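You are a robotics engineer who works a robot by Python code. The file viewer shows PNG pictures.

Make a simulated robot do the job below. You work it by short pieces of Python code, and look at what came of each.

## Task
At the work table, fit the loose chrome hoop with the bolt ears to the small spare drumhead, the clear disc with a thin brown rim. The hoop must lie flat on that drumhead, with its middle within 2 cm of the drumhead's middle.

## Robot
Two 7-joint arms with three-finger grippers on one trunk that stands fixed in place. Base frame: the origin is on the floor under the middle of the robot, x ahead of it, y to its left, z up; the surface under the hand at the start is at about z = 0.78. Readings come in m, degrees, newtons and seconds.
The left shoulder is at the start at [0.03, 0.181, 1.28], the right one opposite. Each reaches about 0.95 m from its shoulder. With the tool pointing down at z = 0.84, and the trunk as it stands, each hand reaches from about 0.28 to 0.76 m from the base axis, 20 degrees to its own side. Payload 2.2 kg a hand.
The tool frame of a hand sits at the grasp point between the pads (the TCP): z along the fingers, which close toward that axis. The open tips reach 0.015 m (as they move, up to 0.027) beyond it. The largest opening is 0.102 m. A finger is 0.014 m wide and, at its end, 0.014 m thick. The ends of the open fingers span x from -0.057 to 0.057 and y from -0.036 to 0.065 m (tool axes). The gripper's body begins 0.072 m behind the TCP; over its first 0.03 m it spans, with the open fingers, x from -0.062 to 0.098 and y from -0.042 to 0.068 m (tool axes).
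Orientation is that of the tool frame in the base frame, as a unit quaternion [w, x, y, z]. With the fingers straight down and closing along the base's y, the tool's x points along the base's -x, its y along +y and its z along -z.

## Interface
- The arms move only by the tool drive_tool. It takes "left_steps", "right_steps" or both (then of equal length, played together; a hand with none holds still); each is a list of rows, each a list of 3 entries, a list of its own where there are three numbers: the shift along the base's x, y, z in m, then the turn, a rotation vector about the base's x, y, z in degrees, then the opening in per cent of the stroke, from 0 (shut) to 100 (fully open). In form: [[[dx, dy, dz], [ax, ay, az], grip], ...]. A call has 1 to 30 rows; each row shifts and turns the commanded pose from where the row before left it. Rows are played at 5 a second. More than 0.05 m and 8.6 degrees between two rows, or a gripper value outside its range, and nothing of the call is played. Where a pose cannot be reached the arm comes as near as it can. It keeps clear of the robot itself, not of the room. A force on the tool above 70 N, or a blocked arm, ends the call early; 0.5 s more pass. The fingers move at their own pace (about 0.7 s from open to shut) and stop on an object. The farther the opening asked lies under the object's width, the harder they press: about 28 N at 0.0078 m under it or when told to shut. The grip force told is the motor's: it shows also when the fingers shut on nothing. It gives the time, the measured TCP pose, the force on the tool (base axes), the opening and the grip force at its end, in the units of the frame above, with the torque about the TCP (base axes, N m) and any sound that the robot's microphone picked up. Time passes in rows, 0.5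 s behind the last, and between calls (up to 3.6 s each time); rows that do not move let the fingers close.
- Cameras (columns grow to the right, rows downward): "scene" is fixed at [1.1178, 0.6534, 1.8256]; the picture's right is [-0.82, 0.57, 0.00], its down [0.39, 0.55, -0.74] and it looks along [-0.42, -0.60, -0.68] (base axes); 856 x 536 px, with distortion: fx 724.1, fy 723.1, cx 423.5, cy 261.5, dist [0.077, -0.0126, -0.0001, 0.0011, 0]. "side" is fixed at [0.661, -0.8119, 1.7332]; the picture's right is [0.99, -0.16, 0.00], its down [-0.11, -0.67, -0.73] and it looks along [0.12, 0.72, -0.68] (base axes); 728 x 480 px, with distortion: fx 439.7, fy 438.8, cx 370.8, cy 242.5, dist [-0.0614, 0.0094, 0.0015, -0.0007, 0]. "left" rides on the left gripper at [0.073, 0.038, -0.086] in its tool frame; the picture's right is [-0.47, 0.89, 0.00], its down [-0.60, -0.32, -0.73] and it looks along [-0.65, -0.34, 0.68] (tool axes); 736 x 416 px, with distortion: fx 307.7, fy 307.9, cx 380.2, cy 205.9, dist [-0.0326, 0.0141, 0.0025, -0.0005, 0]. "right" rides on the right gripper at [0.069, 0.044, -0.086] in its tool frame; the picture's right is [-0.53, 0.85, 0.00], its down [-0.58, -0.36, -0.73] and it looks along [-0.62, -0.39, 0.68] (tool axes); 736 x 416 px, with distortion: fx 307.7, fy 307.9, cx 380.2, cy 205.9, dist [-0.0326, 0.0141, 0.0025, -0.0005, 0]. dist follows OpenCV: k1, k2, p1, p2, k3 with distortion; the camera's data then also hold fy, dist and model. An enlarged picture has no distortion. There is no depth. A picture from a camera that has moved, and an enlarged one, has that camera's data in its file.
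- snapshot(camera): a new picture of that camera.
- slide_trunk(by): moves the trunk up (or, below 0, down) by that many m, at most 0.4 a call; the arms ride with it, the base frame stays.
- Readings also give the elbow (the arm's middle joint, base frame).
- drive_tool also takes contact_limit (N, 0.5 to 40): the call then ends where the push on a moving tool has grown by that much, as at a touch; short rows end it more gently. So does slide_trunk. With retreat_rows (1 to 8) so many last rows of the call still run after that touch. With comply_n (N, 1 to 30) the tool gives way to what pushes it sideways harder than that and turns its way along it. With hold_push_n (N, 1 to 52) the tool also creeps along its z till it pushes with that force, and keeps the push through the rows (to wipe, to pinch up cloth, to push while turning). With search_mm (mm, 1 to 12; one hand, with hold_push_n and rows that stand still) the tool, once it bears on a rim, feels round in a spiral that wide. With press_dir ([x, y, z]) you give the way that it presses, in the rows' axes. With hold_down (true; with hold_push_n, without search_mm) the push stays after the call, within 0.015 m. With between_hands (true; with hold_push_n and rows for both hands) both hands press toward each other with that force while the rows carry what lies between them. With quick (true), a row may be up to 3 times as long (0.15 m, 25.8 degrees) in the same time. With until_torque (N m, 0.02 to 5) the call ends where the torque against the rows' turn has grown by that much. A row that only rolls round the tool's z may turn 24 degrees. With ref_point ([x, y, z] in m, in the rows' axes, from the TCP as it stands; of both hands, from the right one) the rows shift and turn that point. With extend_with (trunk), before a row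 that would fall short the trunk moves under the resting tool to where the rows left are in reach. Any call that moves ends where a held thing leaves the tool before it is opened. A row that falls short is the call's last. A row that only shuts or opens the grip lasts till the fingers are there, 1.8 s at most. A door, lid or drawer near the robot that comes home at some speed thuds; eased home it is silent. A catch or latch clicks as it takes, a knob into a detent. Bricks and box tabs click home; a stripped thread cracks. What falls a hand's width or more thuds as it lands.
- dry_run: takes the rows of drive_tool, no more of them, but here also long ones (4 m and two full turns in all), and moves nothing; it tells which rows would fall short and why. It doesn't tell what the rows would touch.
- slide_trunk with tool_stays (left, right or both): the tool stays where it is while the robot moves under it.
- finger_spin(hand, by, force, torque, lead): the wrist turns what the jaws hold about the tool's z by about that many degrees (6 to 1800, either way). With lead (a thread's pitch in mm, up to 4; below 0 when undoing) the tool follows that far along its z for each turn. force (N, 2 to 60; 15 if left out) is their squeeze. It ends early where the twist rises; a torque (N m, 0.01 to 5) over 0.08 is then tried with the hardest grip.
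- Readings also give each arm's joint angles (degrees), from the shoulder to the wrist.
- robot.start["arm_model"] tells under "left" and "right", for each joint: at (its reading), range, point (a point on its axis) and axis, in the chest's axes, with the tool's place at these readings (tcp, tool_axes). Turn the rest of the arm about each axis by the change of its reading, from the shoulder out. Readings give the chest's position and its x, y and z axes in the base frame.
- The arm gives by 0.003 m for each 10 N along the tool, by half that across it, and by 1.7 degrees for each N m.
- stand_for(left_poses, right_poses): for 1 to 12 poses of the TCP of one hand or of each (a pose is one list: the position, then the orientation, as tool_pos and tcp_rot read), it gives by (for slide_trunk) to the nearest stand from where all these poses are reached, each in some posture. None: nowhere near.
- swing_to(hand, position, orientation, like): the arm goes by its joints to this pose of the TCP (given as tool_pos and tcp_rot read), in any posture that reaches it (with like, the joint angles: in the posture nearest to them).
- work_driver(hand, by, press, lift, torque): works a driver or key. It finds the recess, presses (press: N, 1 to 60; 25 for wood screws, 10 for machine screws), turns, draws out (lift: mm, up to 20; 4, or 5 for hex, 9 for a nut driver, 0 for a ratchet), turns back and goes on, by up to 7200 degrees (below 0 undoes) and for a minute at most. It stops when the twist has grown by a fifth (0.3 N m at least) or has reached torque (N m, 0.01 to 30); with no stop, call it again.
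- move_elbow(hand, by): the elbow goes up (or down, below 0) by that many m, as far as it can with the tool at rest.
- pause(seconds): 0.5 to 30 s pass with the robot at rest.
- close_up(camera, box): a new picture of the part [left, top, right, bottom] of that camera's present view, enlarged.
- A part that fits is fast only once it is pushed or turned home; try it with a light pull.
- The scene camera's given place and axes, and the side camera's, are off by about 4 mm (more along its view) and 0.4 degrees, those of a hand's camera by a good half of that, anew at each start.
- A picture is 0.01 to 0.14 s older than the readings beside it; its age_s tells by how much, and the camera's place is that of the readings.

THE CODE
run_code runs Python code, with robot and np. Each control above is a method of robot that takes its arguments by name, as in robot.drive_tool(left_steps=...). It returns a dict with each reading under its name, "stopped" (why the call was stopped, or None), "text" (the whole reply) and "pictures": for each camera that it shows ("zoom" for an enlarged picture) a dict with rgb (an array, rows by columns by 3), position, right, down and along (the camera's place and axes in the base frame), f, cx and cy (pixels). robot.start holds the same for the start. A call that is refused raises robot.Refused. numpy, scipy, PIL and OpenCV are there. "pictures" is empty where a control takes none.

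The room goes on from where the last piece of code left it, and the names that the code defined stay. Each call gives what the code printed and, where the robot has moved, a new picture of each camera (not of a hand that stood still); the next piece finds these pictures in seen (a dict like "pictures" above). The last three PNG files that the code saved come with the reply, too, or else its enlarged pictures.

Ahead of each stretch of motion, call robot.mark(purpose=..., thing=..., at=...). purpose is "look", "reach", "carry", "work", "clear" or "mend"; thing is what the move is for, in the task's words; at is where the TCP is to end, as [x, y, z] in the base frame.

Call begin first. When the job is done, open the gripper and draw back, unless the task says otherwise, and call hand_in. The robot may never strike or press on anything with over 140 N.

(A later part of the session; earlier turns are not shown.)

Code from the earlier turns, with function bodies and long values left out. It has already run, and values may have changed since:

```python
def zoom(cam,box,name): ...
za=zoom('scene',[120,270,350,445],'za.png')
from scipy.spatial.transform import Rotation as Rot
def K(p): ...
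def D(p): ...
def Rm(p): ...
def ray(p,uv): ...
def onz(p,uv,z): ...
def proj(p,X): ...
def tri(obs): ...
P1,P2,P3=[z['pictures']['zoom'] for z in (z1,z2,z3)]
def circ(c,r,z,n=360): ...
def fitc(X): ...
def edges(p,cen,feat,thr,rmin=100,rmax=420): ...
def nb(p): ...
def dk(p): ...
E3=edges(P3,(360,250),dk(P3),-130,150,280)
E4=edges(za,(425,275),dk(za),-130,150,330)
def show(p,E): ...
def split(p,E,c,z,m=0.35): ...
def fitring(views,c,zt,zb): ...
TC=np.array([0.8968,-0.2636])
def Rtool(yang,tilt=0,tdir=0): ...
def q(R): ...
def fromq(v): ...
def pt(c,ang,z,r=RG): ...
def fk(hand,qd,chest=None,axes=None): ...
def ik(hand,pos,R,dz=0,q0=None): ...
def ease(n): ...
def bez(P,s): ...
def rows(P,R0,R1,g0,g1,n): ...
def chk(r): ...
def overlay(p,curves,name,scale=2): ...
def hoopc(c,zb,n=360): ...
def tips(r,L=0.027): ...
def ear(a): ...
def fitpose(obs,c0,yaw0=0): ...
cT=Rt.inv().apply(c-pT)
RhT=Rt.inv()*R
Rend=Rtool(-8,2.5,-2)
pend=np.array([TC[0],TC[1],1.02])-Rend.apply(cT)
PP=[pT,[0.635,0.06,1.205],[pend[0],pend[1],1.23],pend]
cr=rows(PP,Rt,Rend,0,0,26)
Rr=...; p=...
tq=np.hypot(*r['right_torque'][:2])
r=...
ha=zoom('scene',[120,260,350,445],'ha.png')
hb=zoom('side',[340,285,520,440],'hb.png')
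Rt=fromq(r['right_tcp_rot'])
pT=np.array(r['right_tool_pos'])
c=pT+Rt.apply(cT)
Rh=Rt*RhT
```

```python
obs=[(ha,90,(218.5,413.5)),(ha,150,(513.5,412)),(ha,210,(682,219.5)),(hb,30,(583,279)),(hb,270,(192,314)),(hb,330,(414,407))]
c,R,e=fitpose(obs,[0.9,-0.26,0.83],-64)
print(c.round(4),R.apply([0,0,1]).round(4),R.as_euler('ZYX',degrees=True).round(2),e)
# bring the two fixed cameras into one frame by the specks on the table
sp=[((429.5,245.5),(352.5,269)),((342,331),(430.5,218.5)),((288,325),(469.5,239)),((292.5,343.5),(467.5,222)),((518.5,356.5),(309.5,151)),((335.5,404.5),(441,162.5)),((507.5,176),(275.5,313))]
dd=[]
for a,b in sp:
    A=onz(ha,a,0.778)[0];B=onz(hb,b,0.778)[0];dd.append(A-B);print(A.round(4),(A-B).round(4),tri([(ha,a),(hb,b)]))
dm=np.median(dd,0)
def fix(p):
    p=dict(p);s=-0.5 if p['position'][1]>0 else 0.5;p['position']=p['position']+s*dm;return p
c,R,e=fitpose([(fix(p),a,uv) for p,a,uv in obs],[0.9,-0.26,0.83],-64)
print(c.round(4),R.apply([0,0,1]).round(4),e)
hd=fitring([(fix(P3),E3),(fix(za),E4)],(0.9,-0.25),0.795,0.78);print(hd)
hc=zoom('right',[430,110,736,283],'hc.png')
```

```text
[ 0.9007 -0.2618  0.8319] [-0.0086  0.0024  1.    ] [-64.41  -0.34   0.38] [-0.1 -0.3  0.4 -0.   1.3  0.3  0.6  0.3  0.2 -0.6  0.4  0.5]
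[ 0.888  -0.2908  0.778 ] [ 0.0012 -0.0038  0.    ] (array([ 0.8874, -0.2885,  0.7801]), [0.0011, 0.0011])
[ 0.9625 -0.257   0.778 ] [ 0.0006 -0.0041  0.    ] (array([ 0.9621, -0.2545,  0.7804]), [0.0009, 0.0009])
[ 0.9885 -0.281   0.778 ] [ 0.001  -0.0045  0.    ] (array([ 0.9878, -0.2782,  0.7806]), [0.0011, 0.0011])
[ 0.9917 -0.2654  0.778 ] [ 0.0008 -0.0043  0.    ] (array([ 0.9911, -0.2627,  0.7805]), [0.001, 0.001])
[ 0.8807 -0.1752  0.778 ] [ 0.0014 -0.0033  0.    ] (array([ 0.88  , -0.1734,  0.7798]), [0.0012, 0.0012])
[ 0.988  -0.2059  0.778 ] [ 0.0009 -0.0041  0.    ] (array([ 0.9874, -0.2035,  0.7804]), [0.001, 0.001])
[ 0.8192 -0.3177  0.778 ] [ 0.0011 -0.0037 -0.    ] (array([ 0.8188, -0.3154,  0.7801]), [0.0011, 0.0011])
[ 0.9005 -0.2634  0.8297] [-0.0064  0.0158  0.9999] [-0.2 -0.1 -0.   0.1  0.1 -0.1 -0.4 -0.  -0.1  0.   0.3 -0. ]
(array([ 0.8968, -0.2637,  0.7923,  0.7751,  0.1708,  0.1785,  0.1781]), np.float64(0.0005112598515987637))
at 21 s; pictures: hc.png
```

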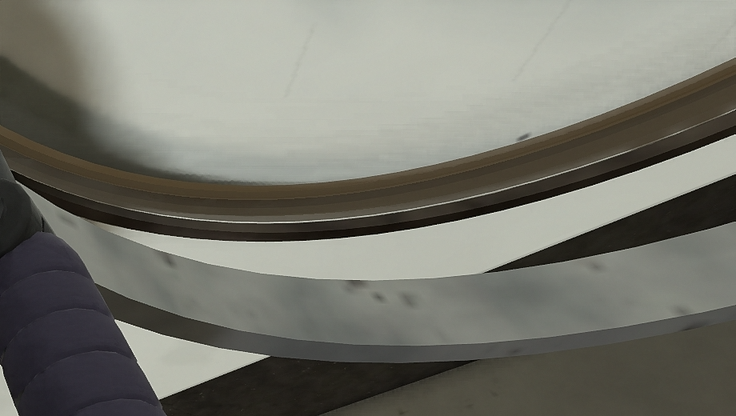

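```python
robot.mark(purpose='carry',thing='loose chrome hoop',at=[0.7333,-0.2499,0.82])
st=[[[-0.0007,-0.0002,-0.005],[0.1,0.08,0],0]]*5+[[[0,0,-0.004],[0,0,0],0],[[0,0,-0.003],[0,0,0],0]]+[[[0,0,-0.0012],[0,0,0],0]]*18
r=robot.drive_tool(right_steps=st,contact_limit=4);print(r['text'])
ha=zoom('scene',[120,260,350,445],'ha.png')
hb=zoom('side',[340,285,520,440],'hb.png')
hc=zoom('right',[200,0,736,303],'hc.png')
```

```text
time_s: 24.1
left_tool_pos: [0.5188, 0.4385, 1.1823]
left_tcp_rot: [0.0, -0.001, 1.0, 0.0]
left_contact_force: [0.0, 0.0, 0.1]
left_torque: [0.04, -0.02, 0.01]
left_opening: 0.1003
left_grip_force: 0.0
left_joint angles: [15.1, 19.4, -1.4, 70.0, -19.3, 86.6, -14.9]
left_elbow: [0.1829, 0.3387, 1.4005]
right_tool_pos: [0.7328, -0.2491, 0.8248]
right_tcp_rot: [0.009, 0.753, 0.658, 0.017]
right_contact_force: [0.3, -1.1, -0.8]
right_torque: [0.0, 0.63, 0.0]
right_opening: 0.0082
right_grip_force: 27.7
right_joint angles: [6.5, 64.7, 11.1, 36.8, -21.3, 64.3, 99.6]
right_elbow: [0.3886, -0.2493, 1.1624]
right joints allow a turn about the tool's z of: [70.0, -270.0]
trunk travel left (down, up): [-0.174, 0.366]
chest position: [0.006, 0.0001, 1.0893]
chest axes: [[1.0, 0.0, -0.0042], [0.0, 1.0, -0.0005], [0.0042, 0.0005, 1.0]]
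stopped in row 13 (right hand): the force on the tool changed by as much as was asked; the commanded pose now lies on the row's line, as far along as the tool got
at 24 s; pictures: scene, right, side, ha.png, hb.png, hc.png
```

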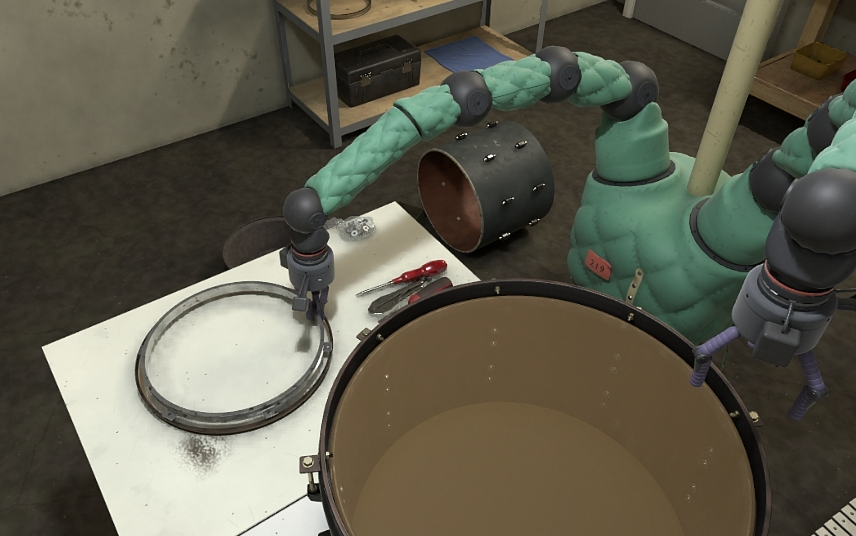

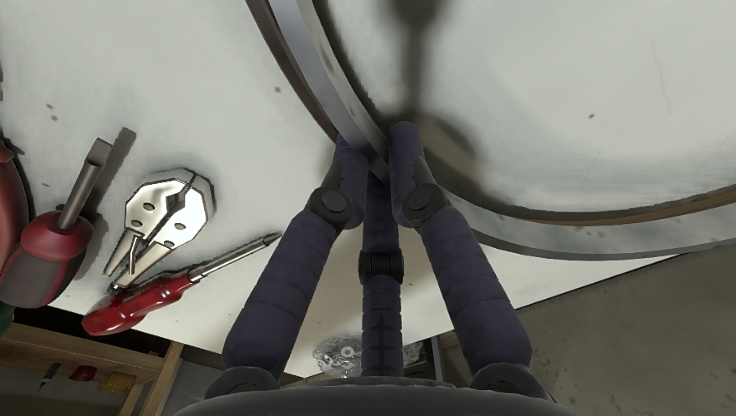

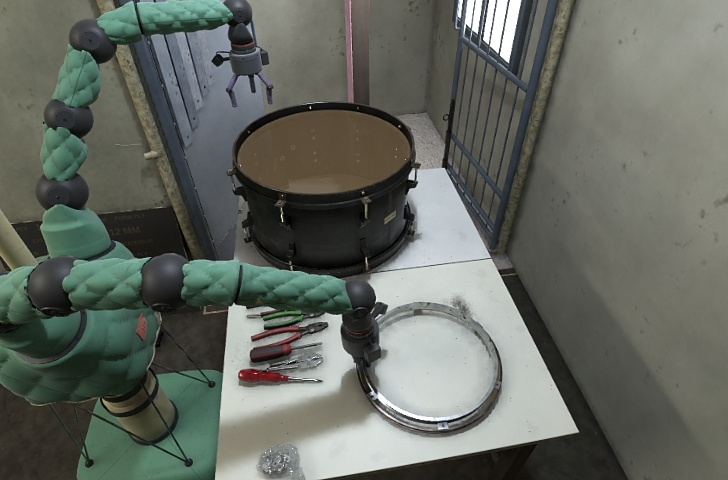

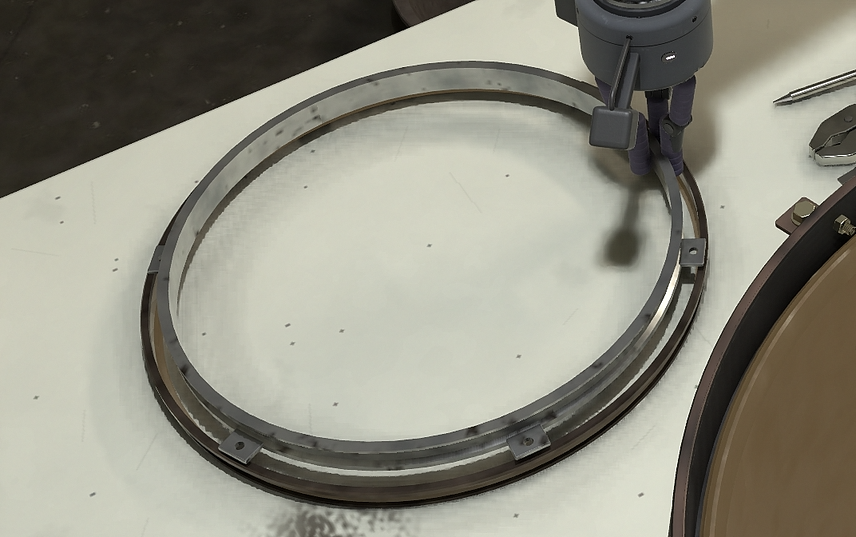

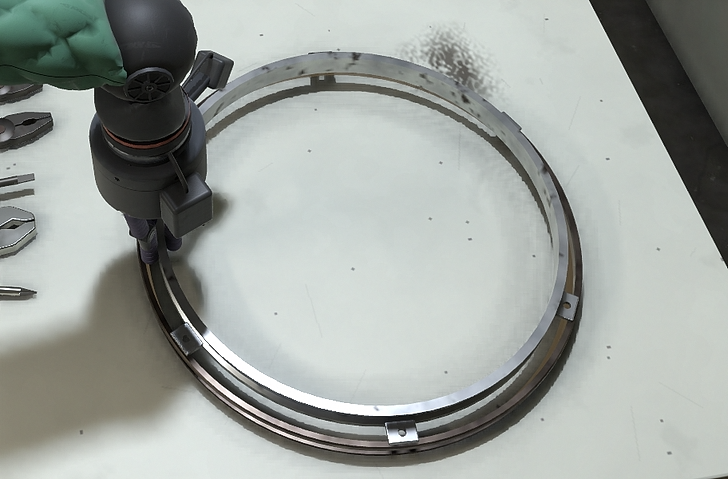

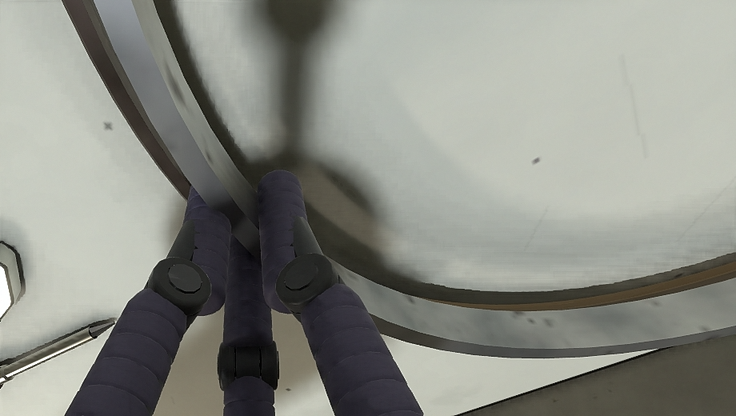

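```python
obs=[(ha,90,(239.5,446)),(ha,150,(528,441.5)),(ha,210,(693,251)),(hb,30,(567,306)),(hb,270,(186,339)),(hb,330,(401.5,432.5))]
c,R,e=fitpose([(fix(p),a,uv) for p,a,uv in obs],[0.9,-0.26,0.8],-64)
print(c.round(4),R.apply([0,0,1]).round(4),e)
z_=zoom('side',[395,400,465,445],'k1.png')
z_=zoom('scene',[150,380,250,440],'k2.png')
z_=zoom('right',[220,0,420,160],'k3.png')
```

```text
[ 0.8962 -0.2631  0.7942] [-0.0011 -0.007   1.    ] [-0.1 -0.1 -0.   0.2 -0.1 -0.1 -0.2 -0.1 -0.1 -0.1  0.2  0.2]
at 24 s; pictures: k1.png, k2.png, k3.png
```

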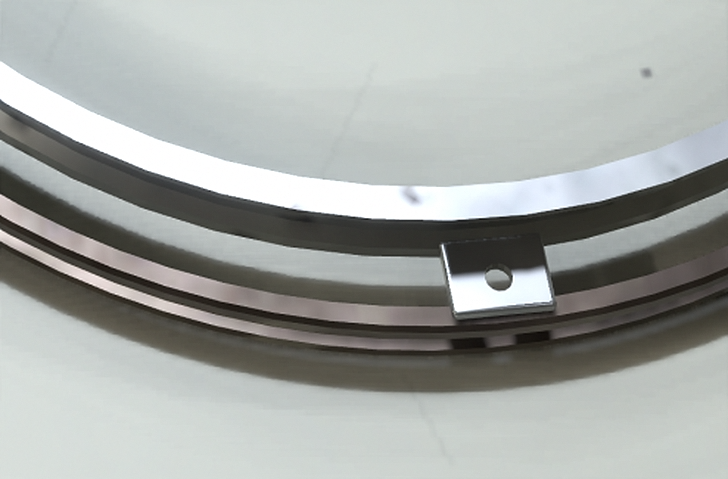

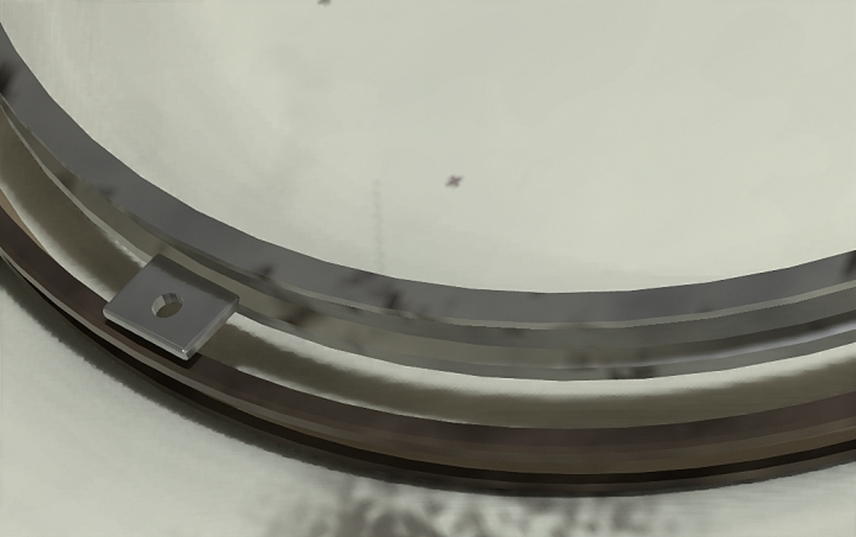

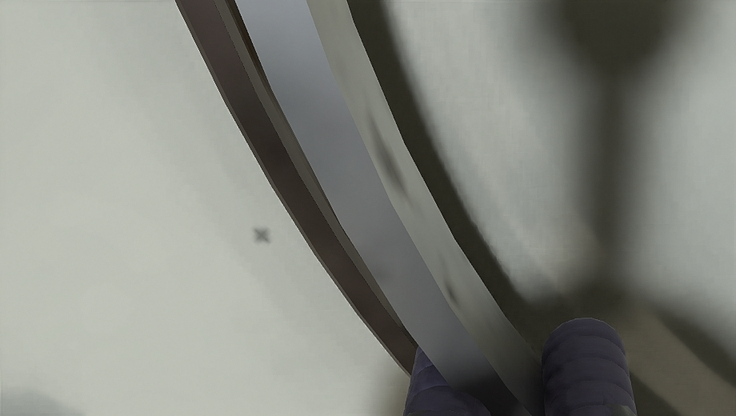

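```python
robot.mark(purpose='carry',thing='loose chrome hoop',at=[0.734,-0.2492,0.826])
st=[[[0.0001,0,0.0005],[0,0.7,0],0]]*3
r=robot.drive_tool(right_steps=st,ref_point=[0,0,-0.027]);print([l for l in r['text'].split('\n') if l.startswith('right') or 'stop' in l])
robot.mark(purpose='clear',thing='loose chrome hoop',at=r['right_tool_pos'])
r=robot.drive_tool(right_steps=[[[0,0,0],[0,0,0],16],[[0,0,0.001],[0,0,0],26],[[0,0,0.002],[0,0,0],38]]);print(r['text'])
ha=zoom('scene',[120,260,350,445],'ha.png')
hb=zoom('side',[340,285,520,440],'hb.png')
```

```text
['right_tool_pos: [0.7353, -0.2492, 0.8243]', 'right_tcp_rot: [0.001, 0.756, 0.654, 0.004]', 'right_contact_force: [0.5, -0.6, -1.8]', 'right_torque: [-0.06, 0.22, -0.03]', 'right_opening: 0.0082', 'right_grip_force: 28.0', 'right_joint angles: [6.3, 68.5, 8.2, 33.1, -21.1, 68.5, 99.3]', 'right_elbow: [0.3952, -0.2426, 1.1474]', "right joints allow a turn about the tool's z of: [70.0, -270.0]"]
time_s: 28.3
left_tool_pos: [0.5184, 0.4387, 1.1825]
left_tcp_rot: [0.0, -0.001, 1.0, 0.0]
left_contact_force: [0.3, 0.2, 0.4]
left_torque: [0.04, -0.01, 0.01]
left_opening: 0.1003
left_grip_force: 0.1
left_joint angles: [15.1, 19.5, -1.4, 69.9, -19.3, 86.6, -14.9]
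left_elbow: [0.1829, 0.3387, 1.4005]
right_tool_pos: [0.7341, -0.2495, 0.8282]
right_tcp_rot: [-0.003, 0.756, 0.655, 0.002]
right_contact_force: [0.1, -0.5, 0.3]
right_torque: [0.0, 0.0, 0.02]
right_opening: 0.0366
right_grip_force: 0.0
right_joint angles: [6.3, 68.9, 7.7, 32.6, -20.8, 69.6, 99.0]
right_elbow: [0.3942, -0.2424, 1.1472]
right joints allow a turn about the tool's z of: [70.0, -270.0]
trunk travel left (down, up): [-0.174, 0.366]
chest position: [0.0036, 0.0007, 1.09]
chest axes: [[1.0, 0.0, -0.0038], [0.0, 1.0, -0.0006], [0.0038, 0.0006, 1.0]]
at 28 s; pictures: scene, right, side, ha.png, hb.png
```

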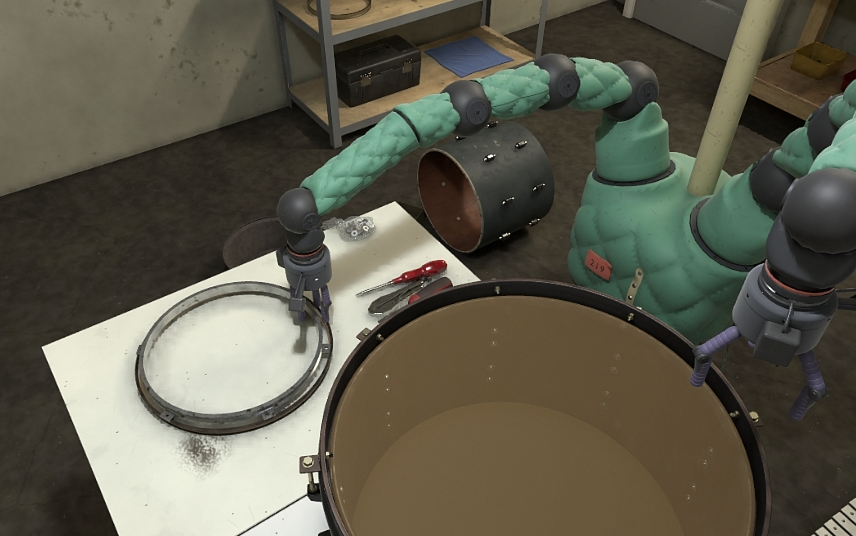

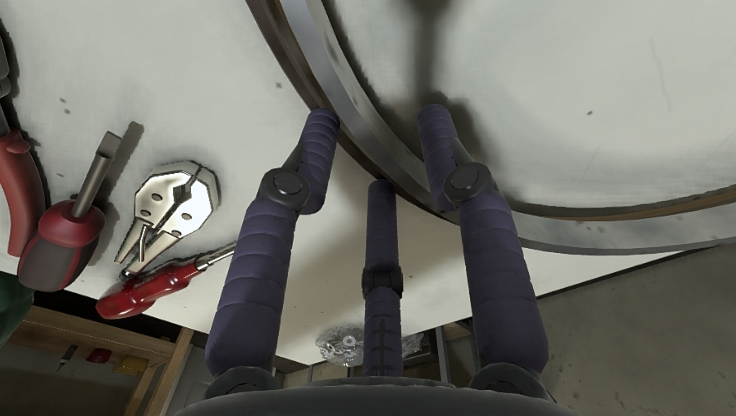

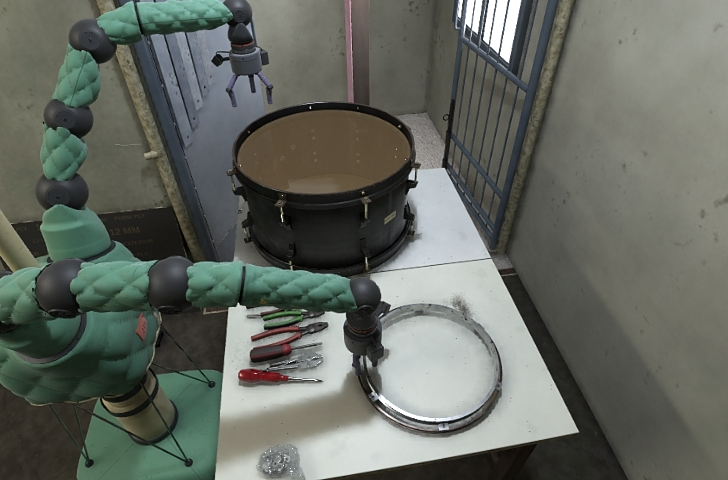

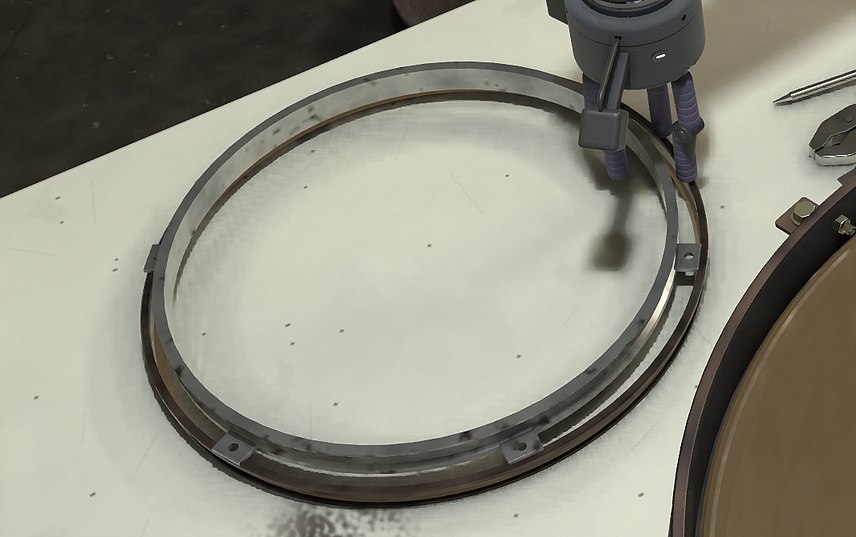

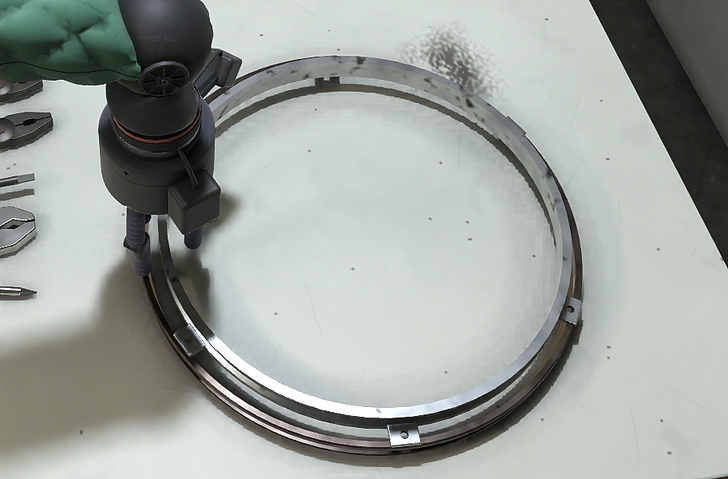

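```python
obs=[(ha,90,(233.5,447)),(ha,150,(521.5,446.5)),(ha,210,(688,256.5)),(hb,30,(570.5,309.5)),(hb,270,(189,340)),(hb,330,(404,434.5))]
c,R,e=fitpose([(fix(p),a,uv) for p,a,uv in obs],[0.9,-0.26,0.8],-64)
off=np.hypot(*(c[:2]-TC));tilt=np.degrees(np.arccos(R.apply([0,0,1])[2]))
print(c.round(4),off,tilt,e)
if off<0.01 and tilt<1.5:
    pT=np.array(r['right_tool_pos']);pe=[0.64,-0.25,0.99]
    robot.mark(purpose='clear',thing='loose chrome hoop',at=pe)
    st=rows([pT,pT+[0,0,0.12],pe],Rot.identity(),Rot.identity(),38,100,10)
    for s_,g in zip(st,[38,38,40,50,65,80,95,100,100,100]): s_[2]=g
    r=robot.drive_tool(right_steps=st);print(r['text'])
    ha=zoom('scene',[120,260,350,445],'ha.png')
    hb=zoom('side',[340,285,520,440],'hb.png')
```

```text
[ 0.8988 -0.265   0.7924] 0.002452982438269475 0.3999454234052337 [-0.2  0.1 -0.1  0.2  0.1 -0.2 -0.1 -0.2 -0.3  0.1  0.1  0.2]
time_s: 30.7
left_tool_pos: [0.5187, 0.4386, 1.1824]
left_tcp_rot: [0.0, -0.001, 1.0, 0.0]
left_contact_force: [-0.3, -0.2, -0.2]
left_torque: [0.0, 0.0, 0.02]
left_opening: 0.1003
left_grip_force: 0.0
left_joint angles: [15.0, 19.6, -1.4, 69.8, -19.3, 86.7, -14.9]
left_elbow: [0.182, 0.3349, 1.3971]
right_tool_pos: [0.6402, -0.2504, 0.991]
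right_tcp_rot: [-0.003, 0.756, 0.655, 0.002]
right_contact_force: [-0.3, 0.6, 1.0]
right_torque: [-0.01, -0.03, 0.04]
right_opening: 0.1001
right_grip_force: 0.0
right_joint angles: [2.1, 33.2, 17.9, 61.2, -21.2, 68.1, 104.1]
right_elbow: [0.3046, -0.2747, 1.3172]
right joints allow a turn about the tool's z of: [70.0, -270.0]
trunk travel left (down, up): [-0.174, 0.366]
chest position: [0.0033, 0.0006, 1.09]
chest axes: [[1.0, 0.0, -0.0034], [0.0, 1.0, -0.0006], [0.0034, 0.0006, 1.0]]
at 31 s; pictures: scene, right, side, ha.png, hb.png
```

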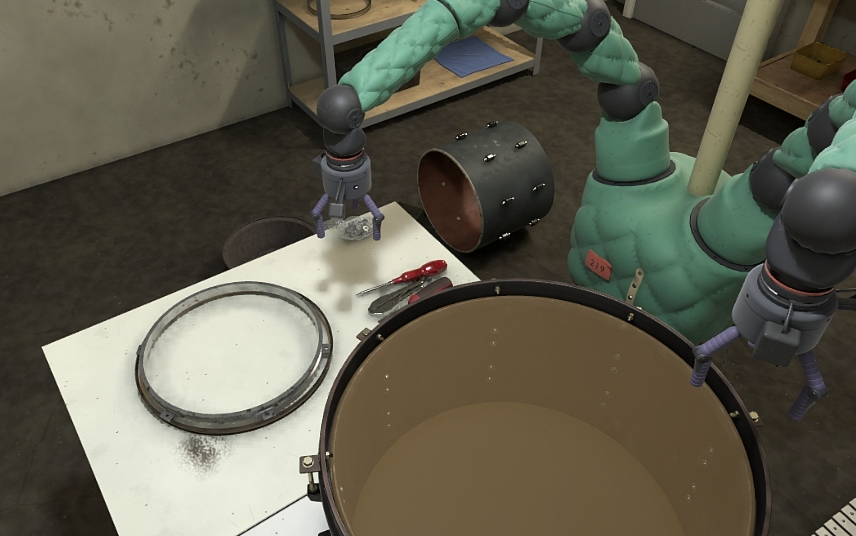

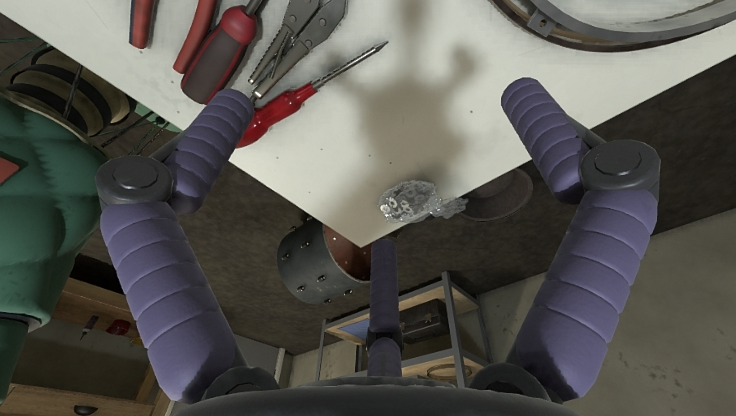

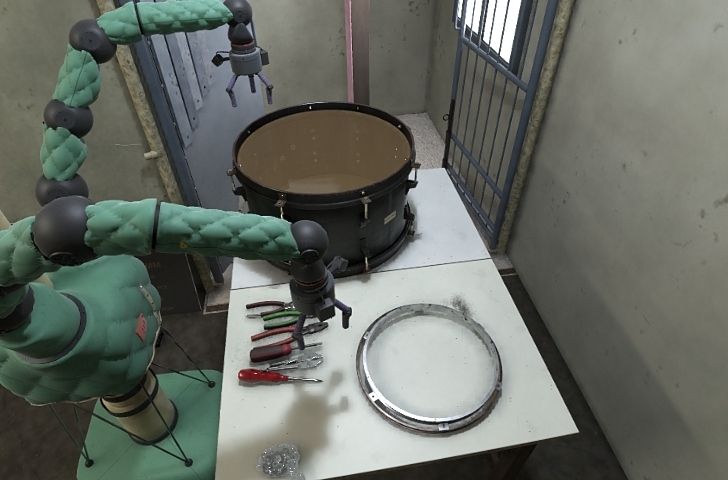

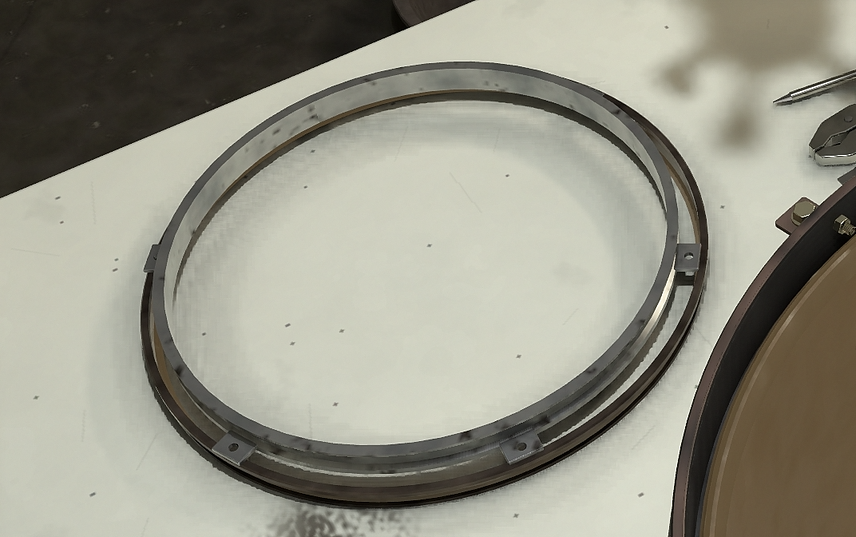

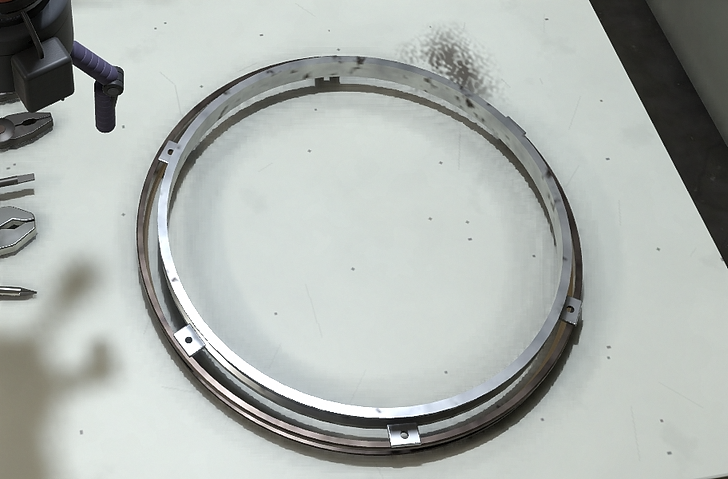

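Request:
hand_in()

```text
Handed in.
```

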